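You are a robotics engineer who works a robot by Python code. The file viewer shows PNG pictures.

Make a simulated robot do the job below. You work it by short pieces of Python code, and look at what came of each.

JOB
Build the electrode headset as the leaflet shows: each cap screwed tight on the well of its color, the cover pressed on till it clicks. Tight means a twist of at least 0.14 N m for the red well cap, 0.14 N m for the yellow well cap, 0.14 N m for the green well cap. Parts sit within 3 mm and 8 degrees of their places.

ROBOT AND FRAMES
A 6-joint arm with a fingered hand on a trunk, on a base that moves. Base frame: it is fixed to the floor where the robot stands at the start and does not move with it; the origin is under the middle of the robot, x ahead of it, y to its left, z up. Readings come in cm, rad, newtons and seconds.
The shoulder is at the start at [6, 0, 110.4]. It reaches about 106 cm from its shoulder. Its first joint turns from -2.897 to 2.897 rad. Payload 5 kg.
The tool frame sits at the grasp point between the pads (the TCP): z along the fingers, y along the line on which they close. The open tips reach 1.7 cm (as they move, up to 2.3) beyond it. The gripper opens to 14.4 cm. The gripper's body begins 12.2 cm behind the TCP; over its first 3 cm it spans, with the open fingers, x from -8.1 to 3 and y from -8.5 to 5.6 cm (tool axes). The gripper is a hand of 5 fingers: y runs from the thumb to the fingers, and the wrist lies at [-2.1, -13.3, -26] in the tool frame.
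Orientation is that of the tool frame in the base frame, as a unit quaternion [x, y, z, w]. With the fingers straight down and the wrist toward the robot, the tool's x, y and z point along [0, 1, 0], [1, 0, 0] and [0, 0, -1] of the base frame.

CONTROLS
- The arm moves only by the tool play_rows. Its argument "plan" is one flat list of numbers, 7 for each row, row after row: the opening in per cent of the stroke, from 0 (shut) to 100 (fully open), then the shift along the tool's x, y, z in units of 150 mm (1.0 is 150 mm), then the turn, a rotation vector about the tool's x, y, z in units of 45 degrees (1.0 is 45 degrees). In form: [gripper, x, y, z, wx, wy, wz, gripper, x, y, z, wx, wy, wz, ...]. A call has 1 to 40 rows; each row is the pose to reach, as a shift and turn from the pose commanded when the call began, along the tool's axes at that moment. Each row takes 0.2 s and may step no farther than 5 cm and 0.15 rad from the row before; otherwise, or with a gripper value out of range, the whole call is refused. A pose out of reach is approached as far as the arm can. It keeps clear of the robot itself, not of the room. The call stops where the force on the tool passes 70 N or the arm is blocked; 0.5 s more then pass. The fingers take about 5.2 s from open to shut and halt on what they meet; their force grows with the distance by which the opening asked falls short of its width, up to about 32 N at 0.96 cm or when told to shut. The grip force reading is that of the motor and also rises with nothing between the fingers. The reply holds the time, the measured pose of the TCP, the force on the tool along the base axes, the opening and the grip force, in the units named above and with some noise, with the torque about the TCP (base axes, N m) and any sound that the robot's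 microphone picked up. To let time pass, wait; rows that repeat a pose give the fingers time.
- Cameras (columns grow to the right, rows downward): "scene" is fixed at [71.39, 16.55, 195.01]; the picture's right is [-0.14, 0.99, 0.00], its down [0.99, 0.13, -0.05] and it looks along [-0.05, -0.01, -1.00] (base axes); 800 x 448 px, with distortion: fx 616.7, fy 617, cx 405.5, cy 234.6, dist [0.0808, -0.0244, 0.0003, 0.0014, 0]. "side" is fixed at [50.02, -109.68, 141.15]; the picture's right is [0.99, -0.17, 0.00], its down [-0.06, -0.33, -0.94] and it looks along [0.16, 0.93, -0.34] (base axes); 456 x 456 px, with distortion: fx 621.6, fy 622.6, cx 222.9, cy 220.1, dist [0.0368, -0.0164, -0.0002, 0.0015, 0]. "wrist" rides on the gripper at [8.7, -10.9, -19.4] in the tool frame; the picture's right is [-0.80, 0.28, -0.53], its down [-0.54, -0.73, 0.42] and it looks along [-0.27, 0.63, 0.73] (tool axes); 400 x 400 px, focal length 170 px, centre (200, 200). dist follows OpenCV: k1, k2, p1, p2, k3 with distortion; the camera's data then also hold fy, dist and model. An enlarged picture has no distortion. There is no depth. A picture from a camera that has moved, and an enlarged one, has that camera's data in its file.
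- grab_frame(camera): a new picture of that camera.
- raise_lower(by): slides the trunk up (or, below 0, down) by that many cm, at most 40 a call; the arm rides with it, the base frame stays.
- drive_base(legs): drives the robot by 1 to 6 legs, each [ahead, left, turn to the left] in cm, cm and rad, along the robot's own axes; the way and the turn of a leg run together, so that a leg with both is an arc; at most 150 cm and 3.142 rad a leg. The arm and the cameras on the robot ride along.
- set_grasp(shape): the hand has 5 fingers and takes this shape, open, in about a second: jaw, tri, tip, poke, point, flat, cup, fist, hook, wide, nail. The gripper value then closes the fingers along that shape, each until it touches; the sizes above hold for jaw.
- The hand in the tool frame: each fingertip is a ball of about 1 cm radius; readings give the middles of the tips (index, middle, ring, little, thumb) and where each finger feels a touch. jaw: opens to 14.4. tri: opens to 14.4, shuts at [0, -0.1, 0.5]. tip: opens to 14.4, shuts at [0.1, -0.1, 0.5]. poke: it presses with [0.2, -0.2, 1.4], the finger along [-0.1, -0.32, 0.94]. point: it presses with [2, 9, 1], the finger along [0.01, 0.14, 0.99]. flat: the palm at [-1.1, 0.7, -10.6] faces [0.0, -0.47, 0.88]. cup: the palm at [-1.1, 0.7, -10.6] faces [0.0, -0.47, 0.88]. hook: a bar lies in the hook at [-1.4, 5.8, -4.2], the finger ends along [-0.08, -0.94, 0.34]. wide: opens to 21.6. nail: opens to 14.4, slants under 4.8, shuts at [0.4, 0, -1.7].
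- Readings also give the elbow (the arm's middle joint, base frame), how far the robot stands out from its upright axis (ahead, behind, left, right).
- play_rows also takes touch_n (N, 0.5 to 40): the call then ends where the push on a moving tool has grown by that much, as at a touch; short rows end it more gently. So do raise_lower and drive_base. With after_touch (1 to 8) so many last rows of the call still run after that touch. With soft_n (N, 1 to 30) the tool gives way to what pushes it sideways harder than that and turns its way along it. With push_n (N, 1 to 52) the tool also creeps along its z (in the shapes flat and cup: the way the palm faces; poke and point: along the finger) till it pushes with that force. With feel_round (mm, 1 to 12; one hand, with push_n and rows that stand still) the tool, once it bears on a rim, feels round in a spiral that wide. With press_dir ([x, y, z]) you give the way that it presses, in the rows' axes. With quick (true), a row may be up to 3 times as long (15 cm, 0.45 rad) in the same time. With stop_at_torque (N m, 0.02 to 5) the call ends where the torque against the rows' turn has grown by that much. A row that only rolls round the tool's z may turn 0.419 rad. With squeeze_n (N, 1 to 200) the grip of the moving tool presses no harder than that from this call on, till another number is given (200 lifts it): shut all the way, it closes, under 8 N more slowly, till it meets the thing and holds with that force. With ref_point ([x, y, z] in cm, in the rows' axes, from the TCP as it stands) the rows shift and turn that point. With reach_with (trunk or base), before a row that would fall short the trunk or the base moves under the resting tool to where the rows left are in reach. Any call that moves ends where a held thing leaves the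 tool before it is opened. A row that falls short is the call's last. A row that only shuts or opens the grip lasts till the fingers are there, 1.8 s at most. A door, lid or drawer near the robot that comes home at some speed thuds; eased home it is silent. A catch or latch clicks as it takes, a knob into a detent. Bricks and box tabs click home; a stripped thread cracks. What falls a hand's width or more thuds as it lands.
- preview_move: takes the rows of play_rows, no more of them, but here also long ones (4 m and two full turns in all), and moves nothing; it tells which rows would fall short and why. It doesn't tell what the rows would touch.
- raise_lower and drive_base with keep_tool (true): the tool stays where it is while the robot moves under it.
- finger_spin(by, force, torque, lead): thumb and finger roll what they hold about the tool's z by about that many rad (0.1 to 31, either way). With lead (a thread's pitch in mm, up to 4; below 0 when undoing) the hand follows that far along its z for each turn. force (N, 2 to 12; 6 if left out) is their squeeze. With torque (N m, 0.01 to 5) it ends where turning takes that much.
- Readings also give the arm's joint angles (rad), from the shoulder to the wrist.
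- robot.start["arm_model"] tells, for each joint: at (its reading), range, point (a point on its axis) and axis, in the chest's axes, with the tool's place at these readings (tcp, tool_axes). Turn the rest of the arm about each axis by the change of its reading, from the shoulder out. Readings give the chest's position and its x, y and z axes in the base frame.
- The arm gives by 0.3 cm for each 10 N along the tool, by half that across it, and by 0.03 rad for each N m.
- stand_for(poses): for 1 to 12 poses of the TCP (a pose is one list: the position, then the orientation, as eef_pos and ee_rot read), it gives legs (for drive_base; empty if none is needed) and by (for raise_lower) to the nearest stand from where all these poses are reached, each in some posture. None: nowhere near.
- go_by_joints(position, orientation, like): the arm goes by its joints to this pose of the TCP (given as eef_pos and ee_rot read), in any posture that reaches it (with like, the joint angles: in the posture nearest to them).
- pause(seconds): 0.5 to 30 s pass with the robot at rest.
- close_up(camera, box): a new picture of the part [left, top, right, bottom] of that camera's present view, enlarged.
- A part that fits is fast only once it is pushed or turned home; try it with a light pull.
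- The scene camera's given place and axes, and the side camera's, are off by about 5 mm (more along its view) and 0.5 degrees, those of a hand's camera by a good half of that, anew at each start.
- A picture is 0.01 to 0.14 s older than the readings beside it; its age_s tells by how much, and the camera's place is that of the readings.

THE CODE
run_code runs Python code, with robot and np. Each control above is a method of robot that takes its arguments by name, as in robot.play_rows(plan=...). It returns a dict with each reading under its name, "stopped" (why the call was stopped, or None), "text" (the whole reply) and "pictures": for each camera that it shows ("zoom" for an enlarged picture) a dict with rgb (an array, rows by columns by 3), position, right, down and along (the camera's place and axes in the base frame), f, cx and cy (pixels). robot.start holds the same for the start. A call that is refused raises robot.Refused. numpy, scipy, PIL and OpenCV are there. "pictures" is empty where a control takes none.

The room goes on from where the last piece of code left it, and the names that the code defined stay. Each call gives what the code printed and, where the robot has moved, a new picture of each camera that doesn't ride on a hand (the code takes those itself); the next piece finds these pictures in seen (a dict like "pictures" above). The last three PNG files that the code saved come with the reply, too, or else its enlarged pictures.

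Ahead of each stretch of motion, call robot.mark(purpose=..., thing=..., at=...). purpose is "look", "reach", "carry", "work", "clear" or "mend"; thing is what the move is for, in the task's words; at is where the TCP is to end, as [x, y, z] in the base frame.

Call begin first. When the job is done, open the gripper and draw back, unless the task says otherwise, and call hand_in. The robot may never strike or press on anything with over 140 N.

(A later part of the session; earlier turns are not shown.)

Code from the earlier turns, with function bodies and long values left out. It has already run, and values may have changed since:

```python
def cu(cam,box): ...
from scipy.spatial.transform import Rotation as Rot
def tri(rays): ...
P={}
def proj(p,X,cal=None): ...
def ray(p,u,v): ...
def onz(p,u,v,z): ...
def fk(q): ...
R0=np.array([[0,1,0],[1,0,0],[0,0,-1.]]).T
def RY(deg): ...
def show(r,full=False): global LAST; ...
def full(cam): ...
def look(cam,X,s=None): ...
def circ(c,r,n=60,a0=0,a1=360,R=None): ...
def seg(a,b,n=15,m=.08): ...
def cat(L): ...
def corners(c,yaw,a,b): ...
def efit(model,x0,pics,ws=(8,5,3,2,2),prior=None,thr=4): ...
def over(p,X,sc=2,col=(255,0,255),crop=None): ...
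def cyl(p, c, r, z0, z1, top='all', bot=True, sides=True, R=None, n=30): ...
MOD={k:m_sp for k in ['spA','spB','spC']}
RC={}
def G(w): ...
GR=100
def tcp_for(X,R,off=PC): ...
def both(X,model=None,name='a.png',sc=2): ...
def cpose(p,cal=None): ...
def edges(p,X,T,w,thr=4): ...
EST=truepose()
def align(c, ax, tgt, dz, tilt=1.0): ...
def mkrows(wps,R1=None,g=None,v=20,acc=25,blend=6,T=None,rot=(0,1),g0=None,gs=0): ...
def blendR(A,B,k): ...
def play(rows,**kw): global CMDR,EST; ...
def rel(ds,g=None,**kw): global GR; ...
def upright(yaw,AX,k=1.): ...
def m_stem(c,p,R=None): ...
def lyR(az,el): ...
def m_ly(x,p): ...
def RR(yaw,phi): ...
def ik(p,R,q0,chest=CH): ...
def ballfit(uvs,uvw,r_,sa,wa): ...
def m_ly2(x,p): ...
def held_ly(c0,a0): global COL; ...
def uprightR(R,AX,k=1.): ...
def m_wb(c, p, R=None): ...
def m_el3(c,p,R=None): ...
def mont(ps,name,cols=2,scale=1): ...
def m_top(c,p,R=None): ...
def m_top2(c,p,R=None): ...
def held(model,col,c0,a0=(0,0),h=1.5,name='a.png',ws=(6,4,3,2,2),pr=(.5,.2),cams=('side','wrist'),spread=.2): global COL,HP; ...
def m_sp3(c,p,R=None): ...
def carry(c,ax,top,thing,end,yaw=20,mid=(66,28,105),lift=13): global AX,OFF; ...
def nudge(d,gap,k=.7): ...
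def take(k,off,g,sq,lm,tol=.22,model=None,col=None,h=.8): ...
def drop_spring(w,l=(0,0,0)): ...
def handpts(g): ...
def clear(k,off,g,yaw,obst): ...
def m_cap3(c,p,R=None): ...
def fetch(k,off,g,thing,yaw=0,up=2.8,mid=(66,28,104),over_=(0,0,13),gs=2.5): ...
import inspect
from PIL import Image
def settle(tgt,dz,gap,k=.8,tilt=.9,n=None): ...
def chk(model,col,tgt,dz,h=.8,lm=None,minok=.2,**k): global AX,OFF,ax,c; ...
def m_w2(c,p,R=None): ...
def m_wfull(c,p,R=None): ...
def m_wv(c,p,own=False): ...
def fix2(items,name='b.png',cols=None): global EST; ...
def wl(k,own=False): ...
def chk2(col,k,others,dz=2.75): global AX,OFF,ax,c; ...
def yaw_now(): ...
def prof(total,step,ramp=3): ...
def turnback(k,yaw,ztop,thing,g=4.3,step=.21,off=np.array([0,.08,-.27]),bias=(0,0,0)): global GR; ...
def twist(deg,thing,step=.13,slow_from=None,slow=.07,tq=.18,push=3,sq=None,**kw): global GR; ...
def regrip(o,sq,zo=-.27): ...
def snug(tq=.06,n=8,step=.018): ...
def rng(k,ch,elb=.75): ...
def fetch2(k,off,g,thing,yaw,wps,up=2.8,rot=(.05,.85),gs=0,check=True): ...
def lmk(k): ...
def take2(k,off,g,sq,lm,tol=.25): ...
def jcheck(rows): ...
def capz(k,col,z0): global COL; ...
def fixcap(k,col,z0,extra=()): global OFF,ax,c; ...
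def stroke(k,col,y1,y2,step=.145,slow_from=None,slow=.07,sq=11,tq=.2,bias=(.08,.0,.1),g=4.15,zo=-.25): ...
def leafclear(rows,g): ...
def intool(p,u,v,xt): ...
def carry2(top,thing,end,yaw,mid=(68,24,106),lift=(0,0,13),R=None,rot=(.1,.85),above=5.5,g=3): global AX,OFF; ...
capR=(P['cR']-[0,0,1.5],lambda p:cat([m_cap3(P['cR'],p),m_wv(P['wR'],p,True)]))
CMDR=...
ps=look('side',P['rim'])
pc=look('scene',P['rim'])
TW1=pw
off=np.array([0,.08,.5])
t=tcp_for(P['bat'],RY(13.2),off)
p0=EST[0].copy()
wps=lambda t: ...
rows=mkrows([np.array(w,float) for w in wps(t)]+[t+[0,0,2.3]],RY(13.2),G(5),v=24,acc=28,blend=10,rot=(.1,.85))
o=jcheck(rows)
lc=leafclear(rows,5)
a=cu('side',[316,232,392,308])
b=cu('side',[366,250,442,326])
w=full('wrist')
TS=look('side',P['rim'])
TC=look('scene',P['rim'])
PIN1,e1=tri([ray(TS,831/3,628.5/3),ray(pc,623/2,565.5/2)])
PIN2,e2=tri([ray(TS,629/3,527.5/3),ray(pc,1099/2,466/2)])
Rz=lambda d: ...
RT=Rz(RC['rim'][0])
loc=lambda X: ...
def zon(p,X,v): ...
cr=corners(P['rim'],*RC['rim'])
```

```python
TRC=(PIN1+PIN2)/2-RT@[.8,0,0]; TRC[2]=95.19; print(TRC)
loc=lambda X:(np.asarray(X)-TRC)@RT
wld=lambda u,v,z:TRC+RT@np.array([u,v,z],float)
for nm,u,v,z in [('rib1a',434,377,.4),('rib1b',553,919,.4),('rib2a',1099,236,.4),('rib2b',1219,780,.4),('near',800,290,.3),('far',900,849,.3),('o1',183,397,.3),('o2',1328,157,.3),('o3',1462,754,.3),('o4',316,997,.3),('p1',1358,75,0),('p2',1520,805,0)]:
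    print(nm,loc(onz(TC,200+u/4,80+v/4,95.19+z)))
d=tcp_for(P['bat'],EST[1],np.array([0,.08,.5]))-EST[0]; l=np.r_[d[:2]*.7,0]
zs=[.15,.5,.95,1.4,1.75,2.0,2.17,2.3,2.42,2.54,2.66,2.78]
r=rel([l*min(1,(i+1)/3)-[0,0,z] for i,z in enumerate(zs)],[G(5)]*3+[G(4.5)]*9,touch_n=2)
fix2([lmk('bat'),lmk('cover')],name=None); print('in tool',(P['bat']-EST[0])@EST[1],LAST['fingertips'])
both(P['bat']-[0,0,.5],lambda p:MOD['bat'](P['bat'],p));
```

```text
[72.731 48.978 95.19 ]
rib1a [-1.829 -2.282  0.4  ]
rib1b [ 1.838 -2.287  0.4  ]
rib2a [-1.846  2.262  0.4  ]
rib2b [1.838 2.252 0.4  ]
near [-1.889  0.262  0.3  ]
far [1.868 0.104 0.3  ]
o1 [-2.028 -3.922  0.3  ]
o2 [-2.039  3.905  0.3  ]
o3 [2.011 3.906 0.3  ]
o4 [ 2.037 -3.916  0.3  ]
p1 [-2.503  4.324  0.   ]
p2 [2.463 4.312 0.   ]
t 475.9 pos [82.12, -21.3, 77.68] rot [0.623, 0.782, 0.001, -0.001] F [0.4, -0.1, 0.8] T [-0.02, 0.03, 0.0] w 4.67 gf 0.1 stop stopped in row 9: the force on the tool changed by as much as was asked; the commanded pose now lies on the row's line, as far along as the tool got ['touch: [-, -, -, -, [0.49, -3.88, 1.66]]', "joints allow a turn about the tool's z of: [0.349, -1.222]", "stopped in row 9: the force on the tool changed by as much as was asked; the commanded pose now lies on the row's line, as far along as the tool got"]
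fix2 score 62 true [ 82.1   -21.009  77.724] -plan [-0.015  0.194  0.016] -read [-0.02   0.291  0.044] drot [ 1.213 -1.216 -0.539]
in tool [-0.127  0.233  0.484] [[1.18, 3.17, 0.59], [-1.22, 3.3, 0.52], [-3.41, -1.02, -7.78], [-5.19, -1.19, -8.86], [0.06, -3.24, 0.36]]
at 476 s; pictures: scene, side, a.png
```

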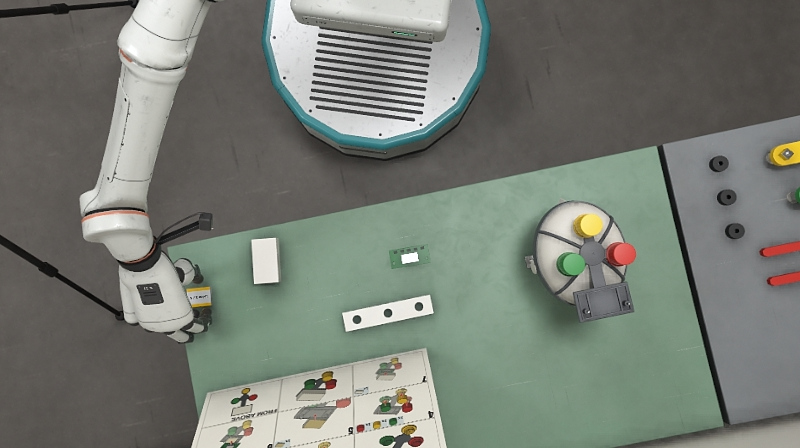

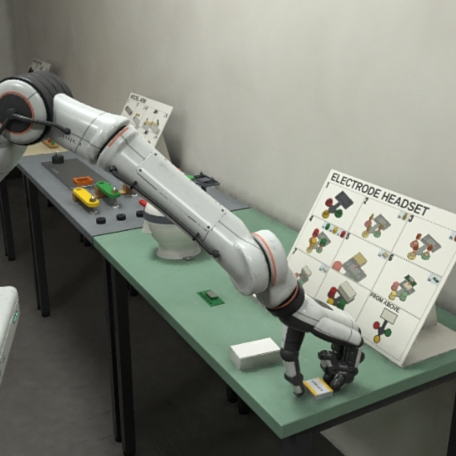

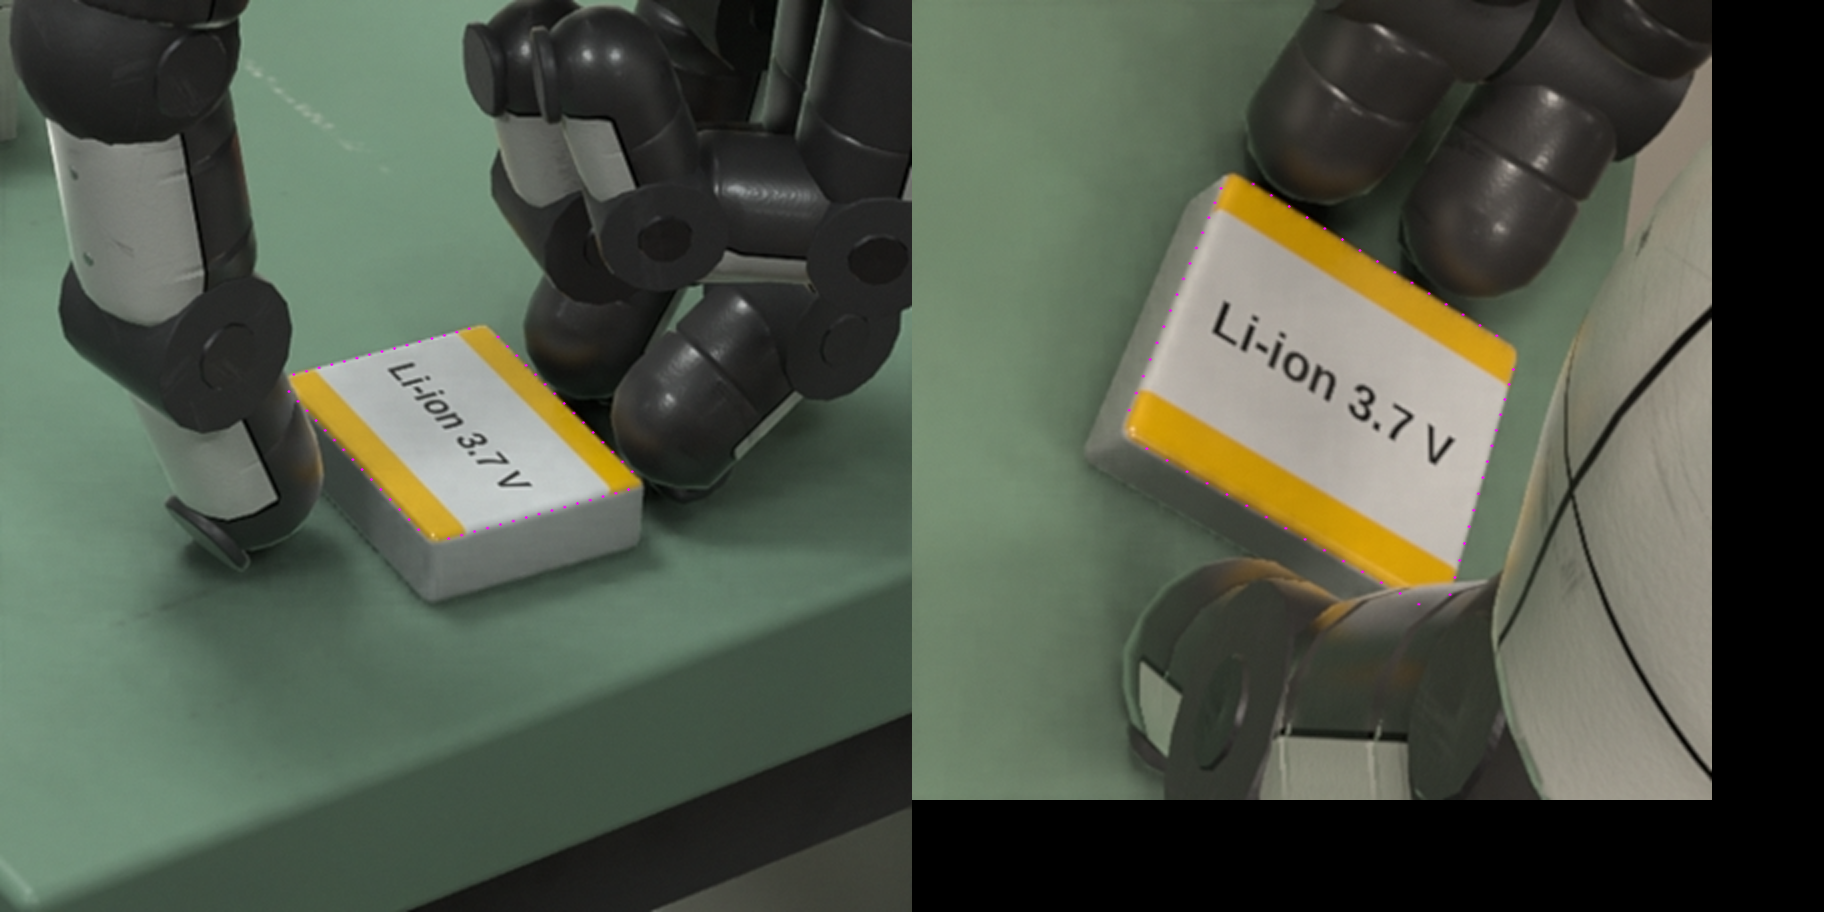

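```python
r=rel([[.04,0,.03],[.04,0,.03]],[G(4.1),0],squeeze_n=4.5); print(r['fingertips'])
def m_box(cc,R,dims,p,top=True,n=15):
    a,b,h=dims; o=cpose(p)[0]; C=cc+np.array([[-a,b,0],[a,b,0],[a,-b,0],[-a,-b,0]])/2@R.T; dn=-h*R[:,2]
    N=np.array([[0,1,0],[1,0,0],[0,-1,0],[-1,0,0]])@R.T; vis=[(o-C[i])@N[i]>0 for i in range(4)]; L=[]
    key=('vis',tuple(dims))
    vis=p.setdefault(key,vis)
    for i in range(4):
        j=(i+1)%4
        if top or not vis[i]: L.append(seg(C[i],C[j],n))
        if vis[i]: L.append(seg(C[i]+dn,C[j]+dn,n))
        if vis[i]!=vis[j]:
            ins=-(N[i]+N[j])*.035; L.append(seg(C[j]+ins,C[j]+dn+ins,max(4,int(h*5)),.2))
    return cat(L)
def fit6(model,c0,R0_,ps,ws=(6,4,3,2,2),pr=(.5,.15),spread=.15,name='a.png',sc_=2,crop=None):
    Rf=lambda x:Rot.from_rotvec(x[3:]).as_matrix()@R0_
    m=lambda x,p:model(x[:3],Rf(x),p); best=None
    for d in [np.zeros(3)]+[s_*spread*np.eye(3)[i] for i in range(3) for s_ in(1,-1)]:
        x,e,ok=efit(m,np.r_[c0+d,0,0,0],ps,ws=ws,prior=np.array([pr[0]]*3+[pr[1]]*3),thr=2.5); sc=0
        for p in ps:
            X,T=m(x,p); E,n,o=edges(p,X,T,2,2.5); sc+=np.sum(o*np.exp(-.5*(np.sum((proj(p,X)-E)*n,1)/.7)**2))
        if best is None or sc>best[0]: best=(sc,x,e,ok)
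    sc,x,e,ok=best; R=Rf(x)
    if name: mont([over(p,m(x,p)[0],sc_,crop=crop) for p in ps],name,len(ps))
    print('fit',x[:3],'ypr',Rot.from_matrix(R).as_euler('ZYX',degrees=True),'e',round(e,2),round(ok,2),'| tool',(x[:3]-EST[0])@EST[1],Rot.from_matrix(R0@EST[1].T@R).as_euler('ZYX',degrees=True)); return x[:3],R
BD=(3.567,4.368,1.03)
m_bat=lambda cc,R,p:m_box(cc,R,BD,p)
fix2([lmk('bat'),lmk('cover')],name=None)
c,RO=fit6(m_bat,P['bat'],Rz(13.2),[look('side',P['bat']),look('wrist',P['bat'])])
```

```text
t 477.1 pos [82.24, -21.26, 77.72] rot [0.623, 0.782, 0.001, -0.001] F [-0.4, -0.1, 1.0] T [0.03, 0.0, -0.01] w 3.45 gf 4.7 stop None ['touch: [[1.35, 1.97, 0.79], [-1.23, 1.9, 0.63], -, -, [0.11, -1.95, 0.7]]', "joints allow a turn about the tool's z of: [0.349, -1.222]"]
[[1.26, 2.73, 0.6], [-1.17, 2.77, 0.5], [-3.62, -0.77, -8.97], [-5.23, -0.93, -9.7], [0.05, -2.73, 0.38]]
fix2 score 49 true [ 82.223 -21.012  77.757] -plan [ 0.083 -0.003  0.003] -read [-0.017  0.248  0.037] drot [-0.166 -0.422  1.977]
fit [ 82.34  -21.083  77.247] ypr [12.854  0.394  0.126] e 0.31 0.74 | tool [-0.097  0.098  0.509] [-0.174  0.434 -0.02 ]
at 477 s; pictures: scene, side, a.png
```

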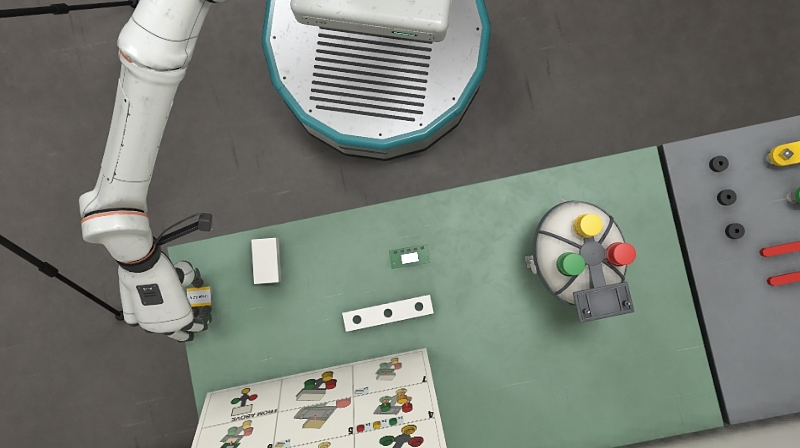

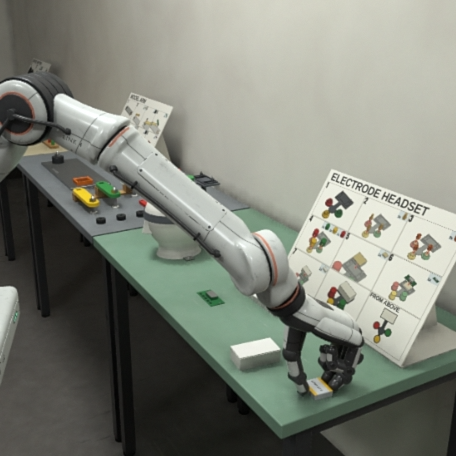

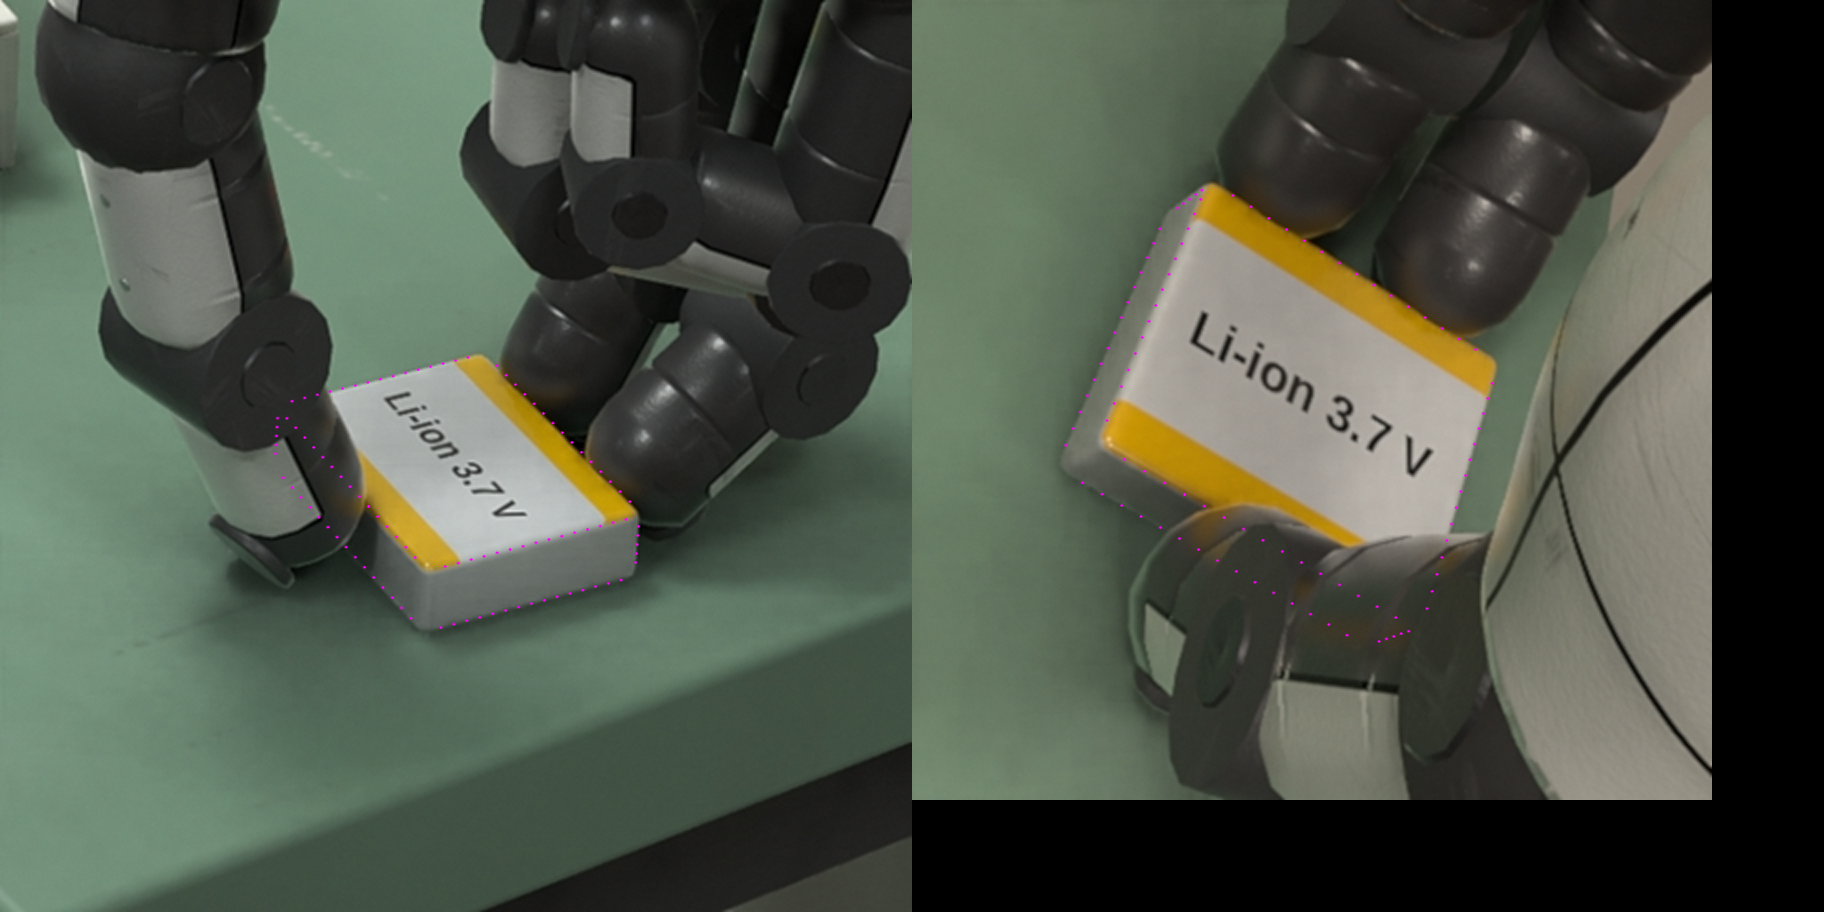

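```python
OFF=(c-EST[0])@EST[1]; ROT=EST[1].T@RO
BT=wld(0,0,1.05)
robot.mark(purpose='carry',thing='battery',at=tcp_for(BT,RY(19.4),OFF).tolist())
r=rel([[0,0,.2],[0,0,.7],[0,0,1.3],[0,0,1.7]]); print(r['fingertips'])
fix2([lmk('cover')],name=None); X=EST[0]+EST[1]@OFF
c,RO=fit6(m_bat,X,EST[1]@ROT,[look('side',X),look('wrist',X)])
```

```text
t 478.2 pos [82.05, -21.02, 79.41] rot [0.623, 0.782, 0.001, 0.0] F [-1.0, 0.3, -0.1] T [-0.01, -0.04, 0.0] w 3.4 gf 4.4 stop None ['touch: [[1.17, 1.8, 0.62], [-1.17, 1.92, 0.59], -, -, [-0.01, -1.68, 0.62]]', "joints allow a turn about the tool's z of: [0.349, -1.222]"]
[[1.26, 2.73, 0.6], [-1.17, 2.77, 0.5], [-3.63, -0.71, -9.03], [-5.19, -0.83, -9.81], [0.05, -2.73, 0.38]]
fix2 score 19 true [ 82.063 -20.964  79.441] -plan [-0.161  0.048 -0.016] -read [0.013 0.056 0.031] drot [ 1.042  0.463 -0.647]
fit [ 82.171 -21.041  78.922] ypr [13.488  0.38  -1.4  ] e 0.24 0.73 | tool [-0.101  0.088  0.519] [ 0.611  0.458 -1.535]
at 478 s; pictures: scene, side, a.png
```

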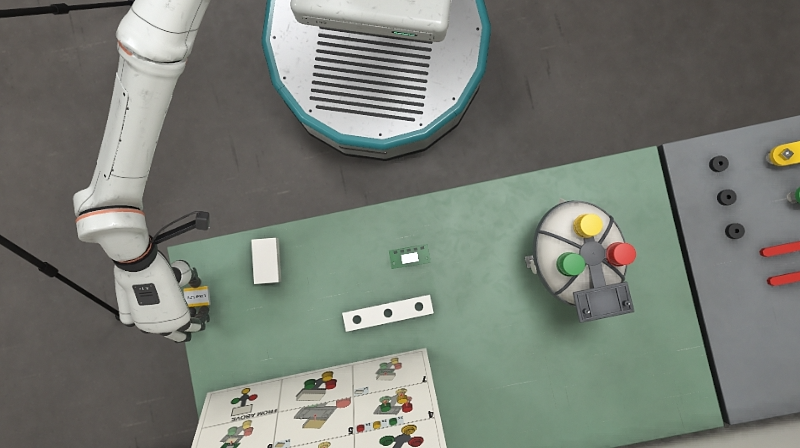

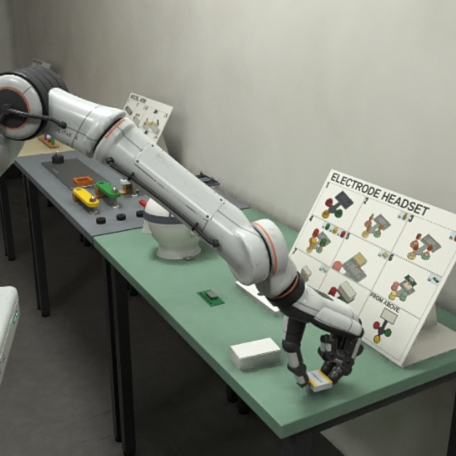

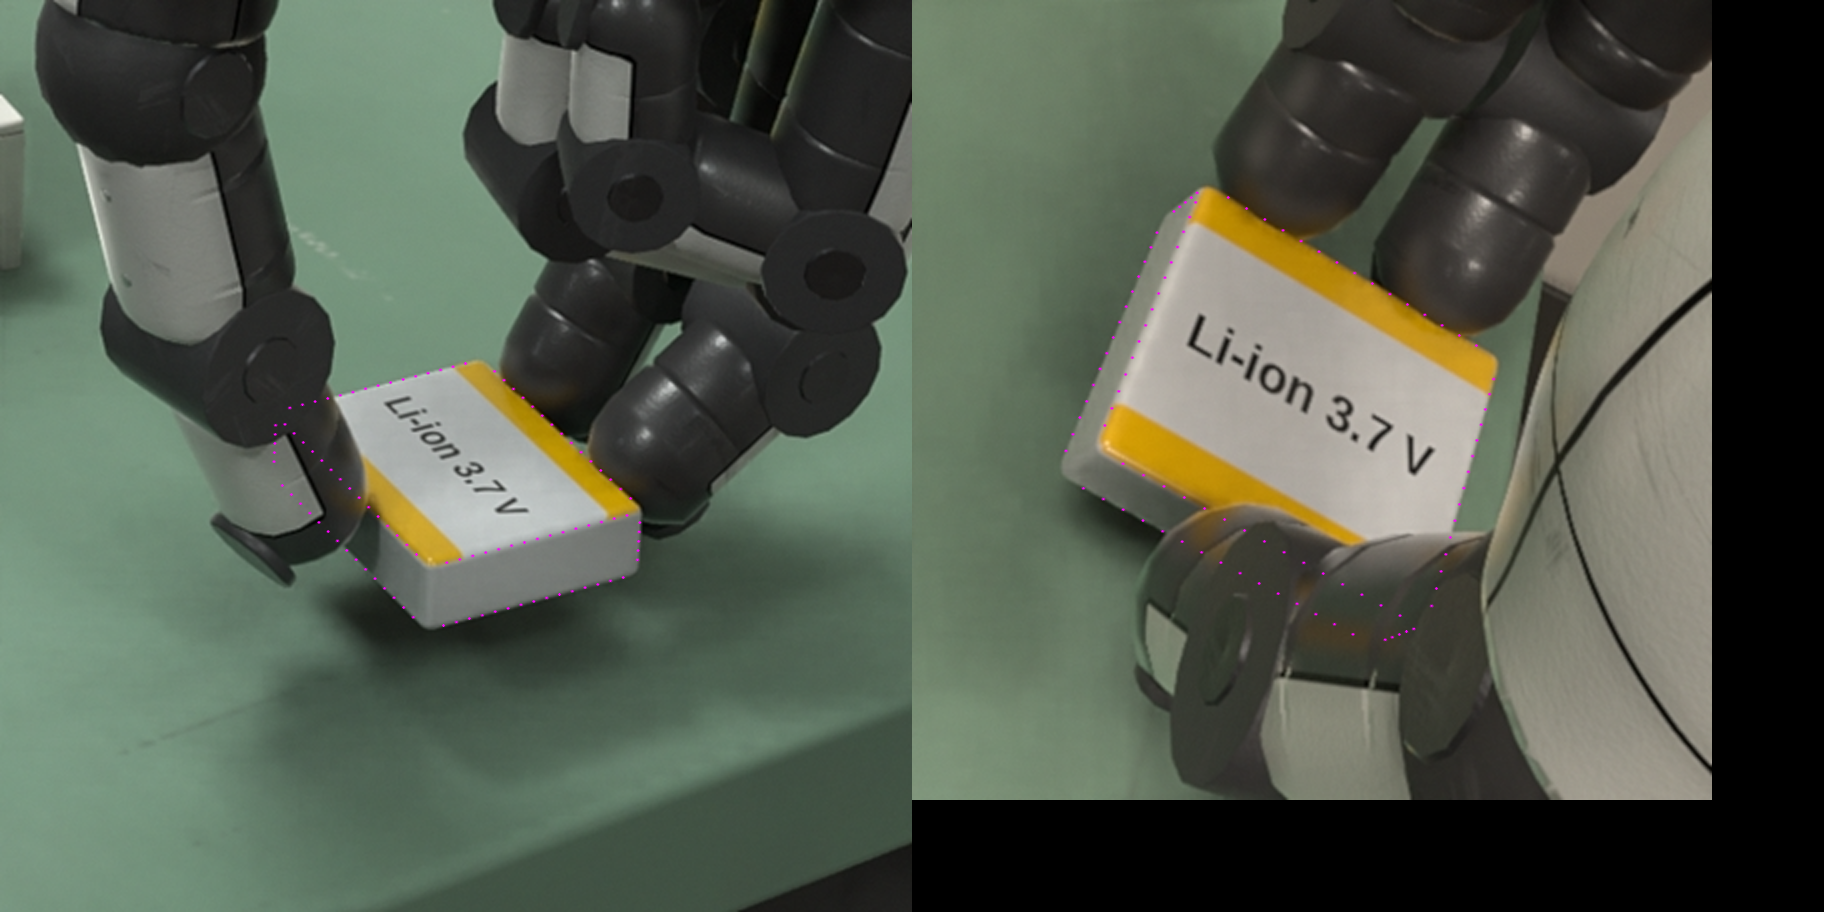

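```python
ROT=EST[1].T@RO; ax=RO[:,2]
carry2(wld(0,0,2.35),'battery',1.3,None,mid=(73,22,105),lift=(-1,1.5,11),R=RT@ROT.T,above=6)
def m_tray(p,end=1):
    o=loc(cpose(p)[0]); L=[]; S=lambda a,b,n=12:L.append(seg(wld(*a),wld(*b),n))
    for su in (1,-1):
        zz=-.47 if o[0]*su>2.5 else -.03
        S((su*2.47,end*1.3,zz),(su*2.47,end*4.3,zz)); S((su*2.04,end*2.3,.3),(su*2.04,end*3.92,.3),8)
    zz=-.47 if o[1]*end>4.4 else -.03
    S((-2.4,end*4.35,zz),(2.4,end*4.35,zz),20); S((-2.0,end*3.92,.3),(2.0,end*3.92,.3),20); S((-1.8,end*2.55,.4),(.2,end*2.55,.4))
    L.append(circ(wld(.8,end*3.2,1.8),.11,10)); L.append(cyl(p,wld(.8,end*3.2,0),.45,.1,1.07,'far',False,True,n=10))
    return cat(L)
trayL=(wld(0,3.2,.3),lambda p:m_tray(p,1)); trayR=(wld(0,-3.2,.3),lambda p:m_tray(p,-1))
capG=(P['cG']-[0,0,1.5],lambda p:cat([m_cap3(P['cG'],p),m_wv(P['wG'],p,True)]))
def chk6(model,dz,cams=('side','wrist'),lm=None,s=None,name2=None,h=.5):
    global c,RO,OFF,ROT
    fix2(lm or [trayL,capR],name=name2); X=EST[0]+EST[1]@OFF
    c,RO=fit6(model,X,EST[1]@ROT,[look(a,X-[0,0,h],s=s if a=='wrist' else None) for a in cams]); OFF=(c-EST[0])@EST[1]; ROT=EST[1].T@RO
    b=c-RO[:,2]*dz; print('bottom in tray',loc(b),'ypr',Rot.from_matrix(RT.T@RO).as_euler('ZYX',degrees=True)); return TRC-b
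d=chk6(m_bat,1.05,name2='b.png')
```

```text
{'n': 23, 'q6min': np.float64(0.66), 'elbmin': np.float64(1.21), 'step': array([0.09, 0.08, 0.  , 0.1 , 0.09, 0.04, 0.13]), 'err': np.float64(0.0)}
leaf 9.373590167809349
t 483.9 pos [72.87, 48.74, 98.03] rot [0.583, 0.812, 0.008, -0.009] F [-0.9, 0.8, -0.9] T [-0.02, -0.01, 0.01] w 3.41 gf 4.5 stop None ['touch: [[1.21, 1.84, 0.63], [-1.19, 1.89, 0.62], -, -, [0.0, -1.78, 0.6]]', "joints allow a turn about the tool's z of: [1.047, -1.396]"]
fix2 score 135 true [72.669 48.949 98.073] -plan [ 0.053 -0.082  0.012] -read [-0.201  0.209  0.043] drot [-1.338 -0.94   1.132]
fit [72.77  48.874 97.561] ypr [20.223 -0.654  2.867] e 0.39 0.68 | tool [-0.115  0.07   0.509] [ 1.525 -0.45   1.588]
bottom in tray [ 0.013 -0.058  1.323] ypr [ 0.816 -0.654  2.867]
at 484 s; pictures: scene, side, b.png, a.png
```

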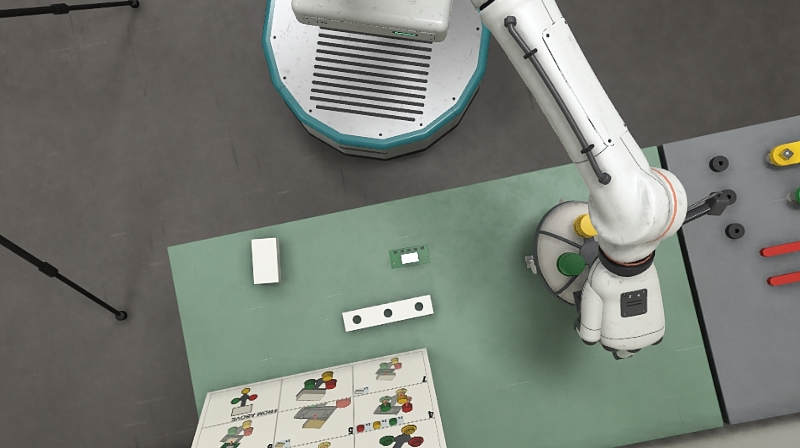

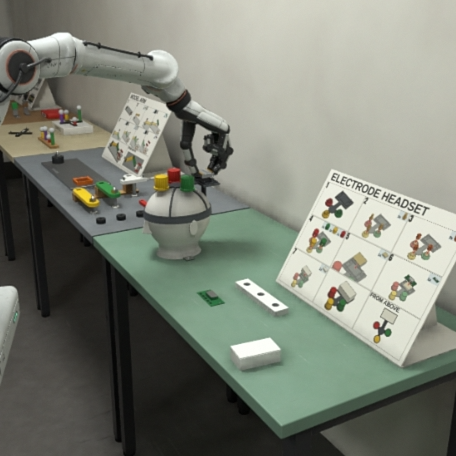

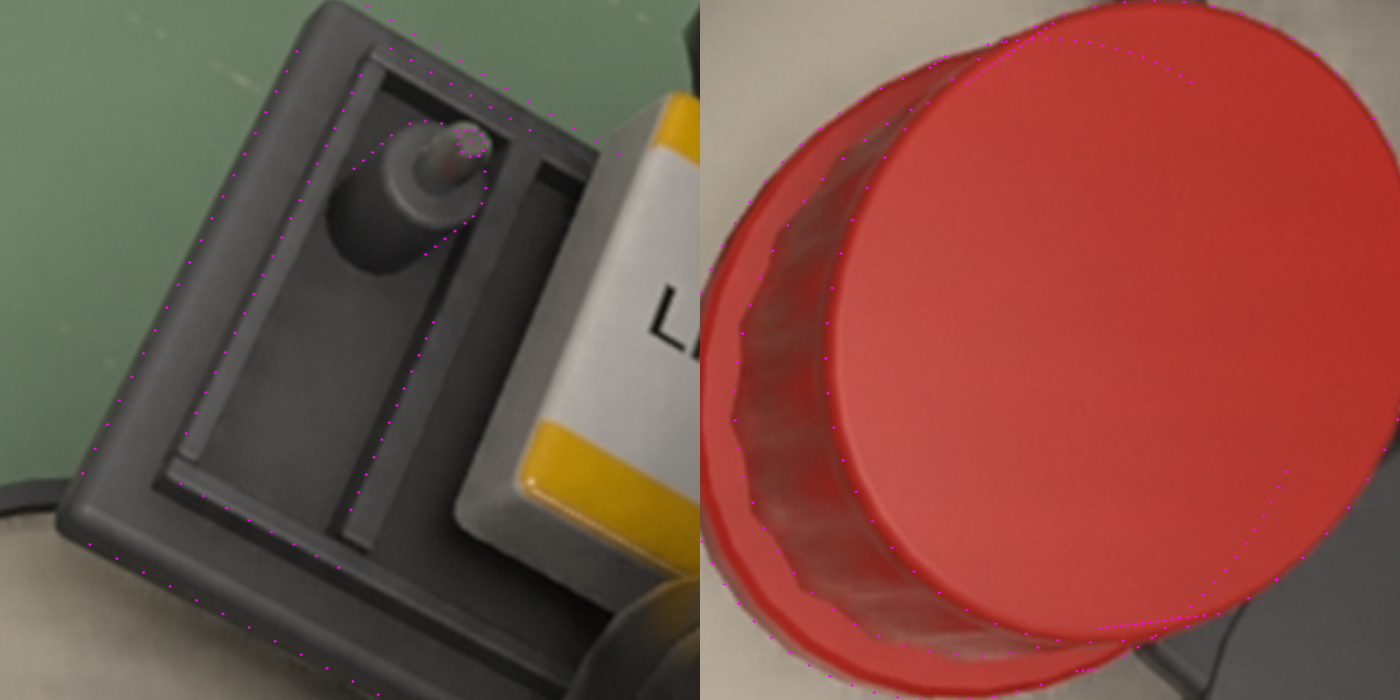

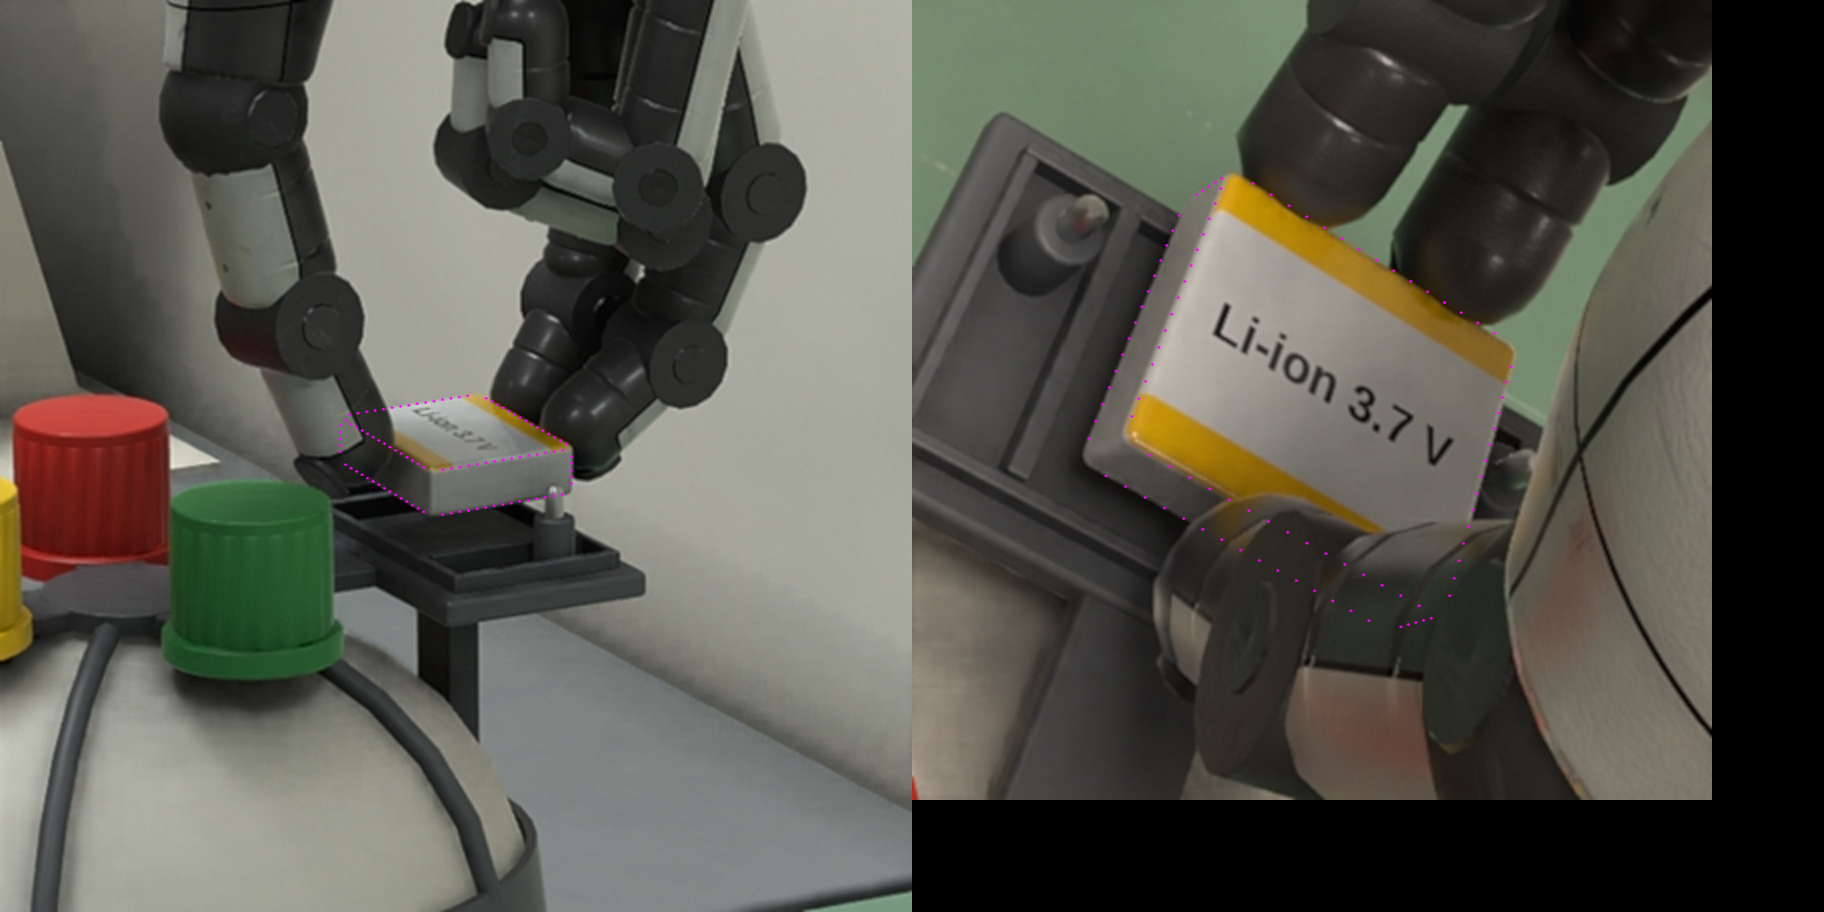

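```python
exec(inspect.getsource(m_tray).replace('su*2.47','su*2.43').replace('end*4.35','end*4.32'))
def m_bat(cc,R,p,st=1.25):
    return cat([m_box(cc,R,BD,p,top=False)]+[seg(cc+R@[s_*st,-2.1,.01],cc+R@[s_*st,2.1,.01],15) for s_ in (1,-1)])
fix2([trayL,capR],name=None)
ps2=[look(a,c-[0,0,.5]) for a in ('side','wrist')]
x,e,ok=efit(lambda x,p:m_bat(x[:3],Rot.from_rotvec(x[3:6]).as_matrix()@RO,p,x[6]),np.r_[c,0,0,0,1.25],ps2,ws=(5,3,2,2),thr=2.5); print(x,e,ok)
ST=x[6]; m_bat.__defaults__=(ST,)
d=chk6(m_bat,1.05)
mont([over(p,np.vstack([m_bat(c,RO,p)[0],m_tray(p,1)[0],m_tray(p,-1)[0]]),s_,crop=900) for p,s_ in zip(ps2,(5,3))],'a.png',2)
```

```text
fix2 score 151 true [72.66  48.96  98.106] -plan [-0.009  0.011  0.033] -read [-0.21   0.22   0.076] drot [-0.353 -2.016  2.549]
[72.805 48.886 97.572  0.     0.011 -0.001  1.234] 0.3114712423930497 0.74
fix2 score 152 true [72.658 48.962 98.115] -plan [-0.002  0.001  0.01 ] -read [-0.212  0.222  0.085] drot [-0.444 -2.463  2.892]
fit [72.811 48.886 97.569] ypr [20.086 -0.078  3.096] e 0.24 0.72 | tool [-0.133  0.118  0.544] [1.273 0.22  1.799]
bottom in tray [ 0.045 -0.056  1.331] ypr [ 0.679 -0.078  3.096]
at 484 s; pictures: a.png
```

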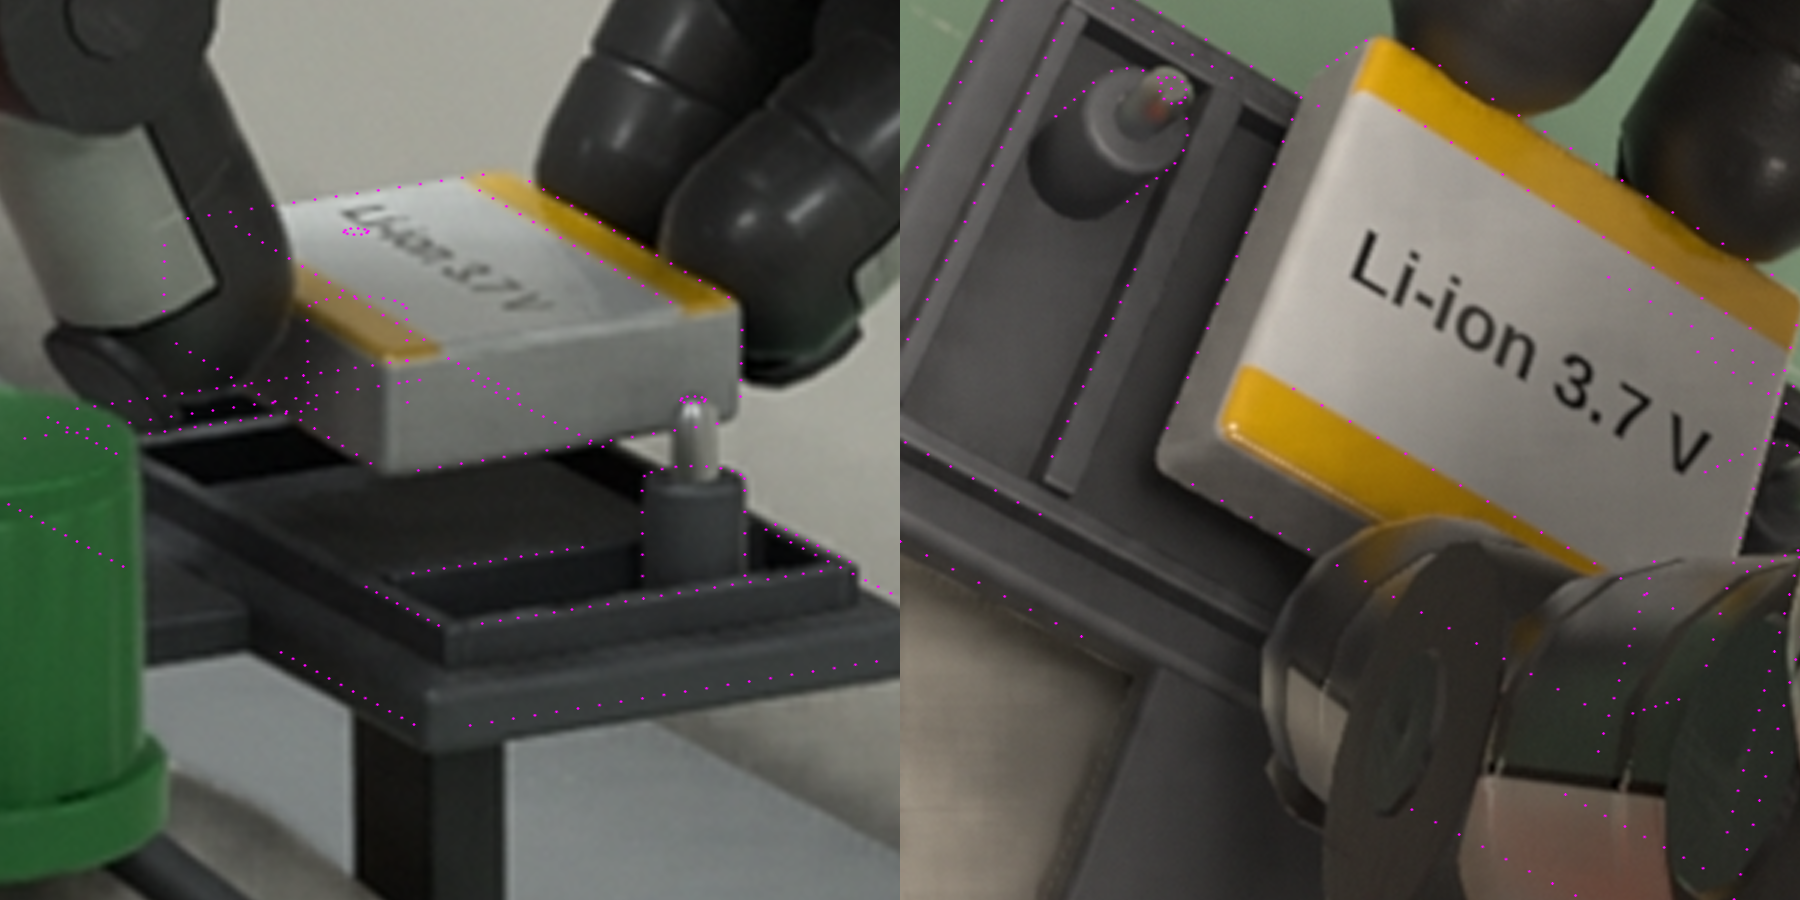

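```python
def m_tray(p,end=1):
    o=loc(cpose(p)[0]); L=[]; S=lambda a,b,n=12:L.append(seg(wld(*a),wld(*b),n))
    for su in (1,-1):
        zz=-.58 if o[0]*su>2.5 else -.03
        S((su*2.45,end*1.3,zz),(su*2.45,end*4.3,zz)); S((su*2.04,end*2.3,.3),(su*2.04,end*3.92,.3),8)
    zz=-.58 if o[1]*end>4.4 else -.03
    S((-2.4,end*4.33,zz),(2.4,end*4.33,zz),20); S((-2.0,end*3.92,.3),(2.0,end*3.92,.3),20); S((-1.8,end*2.55,.4),(.2,end*2.55,.4))
    L.append(cyl(p,wld(.8,end*3.2,0),.45,.0,1.05,'far',True,True,n=10))
    return cat(L)
d=chk6(m_bat,1.05)
def settle6(tgt,dz,gap,k=.8,tilt=.85,n=None,Rt=None,extra=(0,0,0),**kw):
    rvw=Rot.from_matrix((RT if Rt is None else Rt)@RO.T).as_rotvec()*tilt; D_=Rot.from_rotvec(rvw).as_matrix(); ref=c-RO[:,2]*dz
    d=tgt+[0,0,gap]-ref; piv=D_@(EST[0]-ref)-(EST[0]-ref); rv=CMDR.T@rvw
    l=np.r_[d[:2]*k,0]+piv+extra; n=n or max(3,int(abs(d[2])/.35)+2); rows=[]
    for a in np.arange(1,n+1)/n:
        b=min(1,1.8*a); rows.append([GR,*((l*b+[0,0,d[2]*(3*a*a-2*a**3)])@CMDR/15),*(rv*b/(np.pi/4))])
    return play(rows,**kw)
settle6(TRC,1.05,.62)
d=chk6(m_bat,1.05)
```

```text
fix2 score 141 true [72.639 48.957 98.165] -plan [-0.019 -0.005  0.05 ] -read [-0.231  0.217  0.135] drot [-1.811 -5.412  1.483]
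fit [72.825 48.876 97.57 ] ypr [19.956 -0.454  2.951] e 0.29 0.72 | tool [-0.149  0.146  0.594] [ 1.227 -0.025  1.784]
bottom in tray [ 0.062 -0.073  1.331] ypr [ 0.549 -0.454  2.951]
t 485.1 pos [72.81, 48.91, 97.33] rot [0.587, 0.81, -0.003, 0.008] F [0.3, 0.5, -0.5] T [0.01, 0.04, 0.0] w 3.41 gf 4.6 stop None ['touch: [[1.29, 1.78, 0.45], [-1.21, 1.87, 0.57], -, -, [0.04, -1.83, 0.61]]', "joints allow a turn about the tool's z of: [1.047, -1.396]"]
fix2 score 140 true [72.664 48.959 97.525] -plan [ 0.105 -0.109  0.075] -read [-0.146  0.049  0.195] drot [-6.06  -3.382 -0.845]
fit [72.831 48.867 96.954] ypr [18.714 -0.125  0.337] e 0.34 0.72 | tool [-0.126  0.127  0.575] [0.624 0.196 1.675]
bottom in tray [ 0.059 -0.132  0.714] ypr [-0.693 -0.125  0.337]
at 485 s; pictures: scene, side, a.png
```

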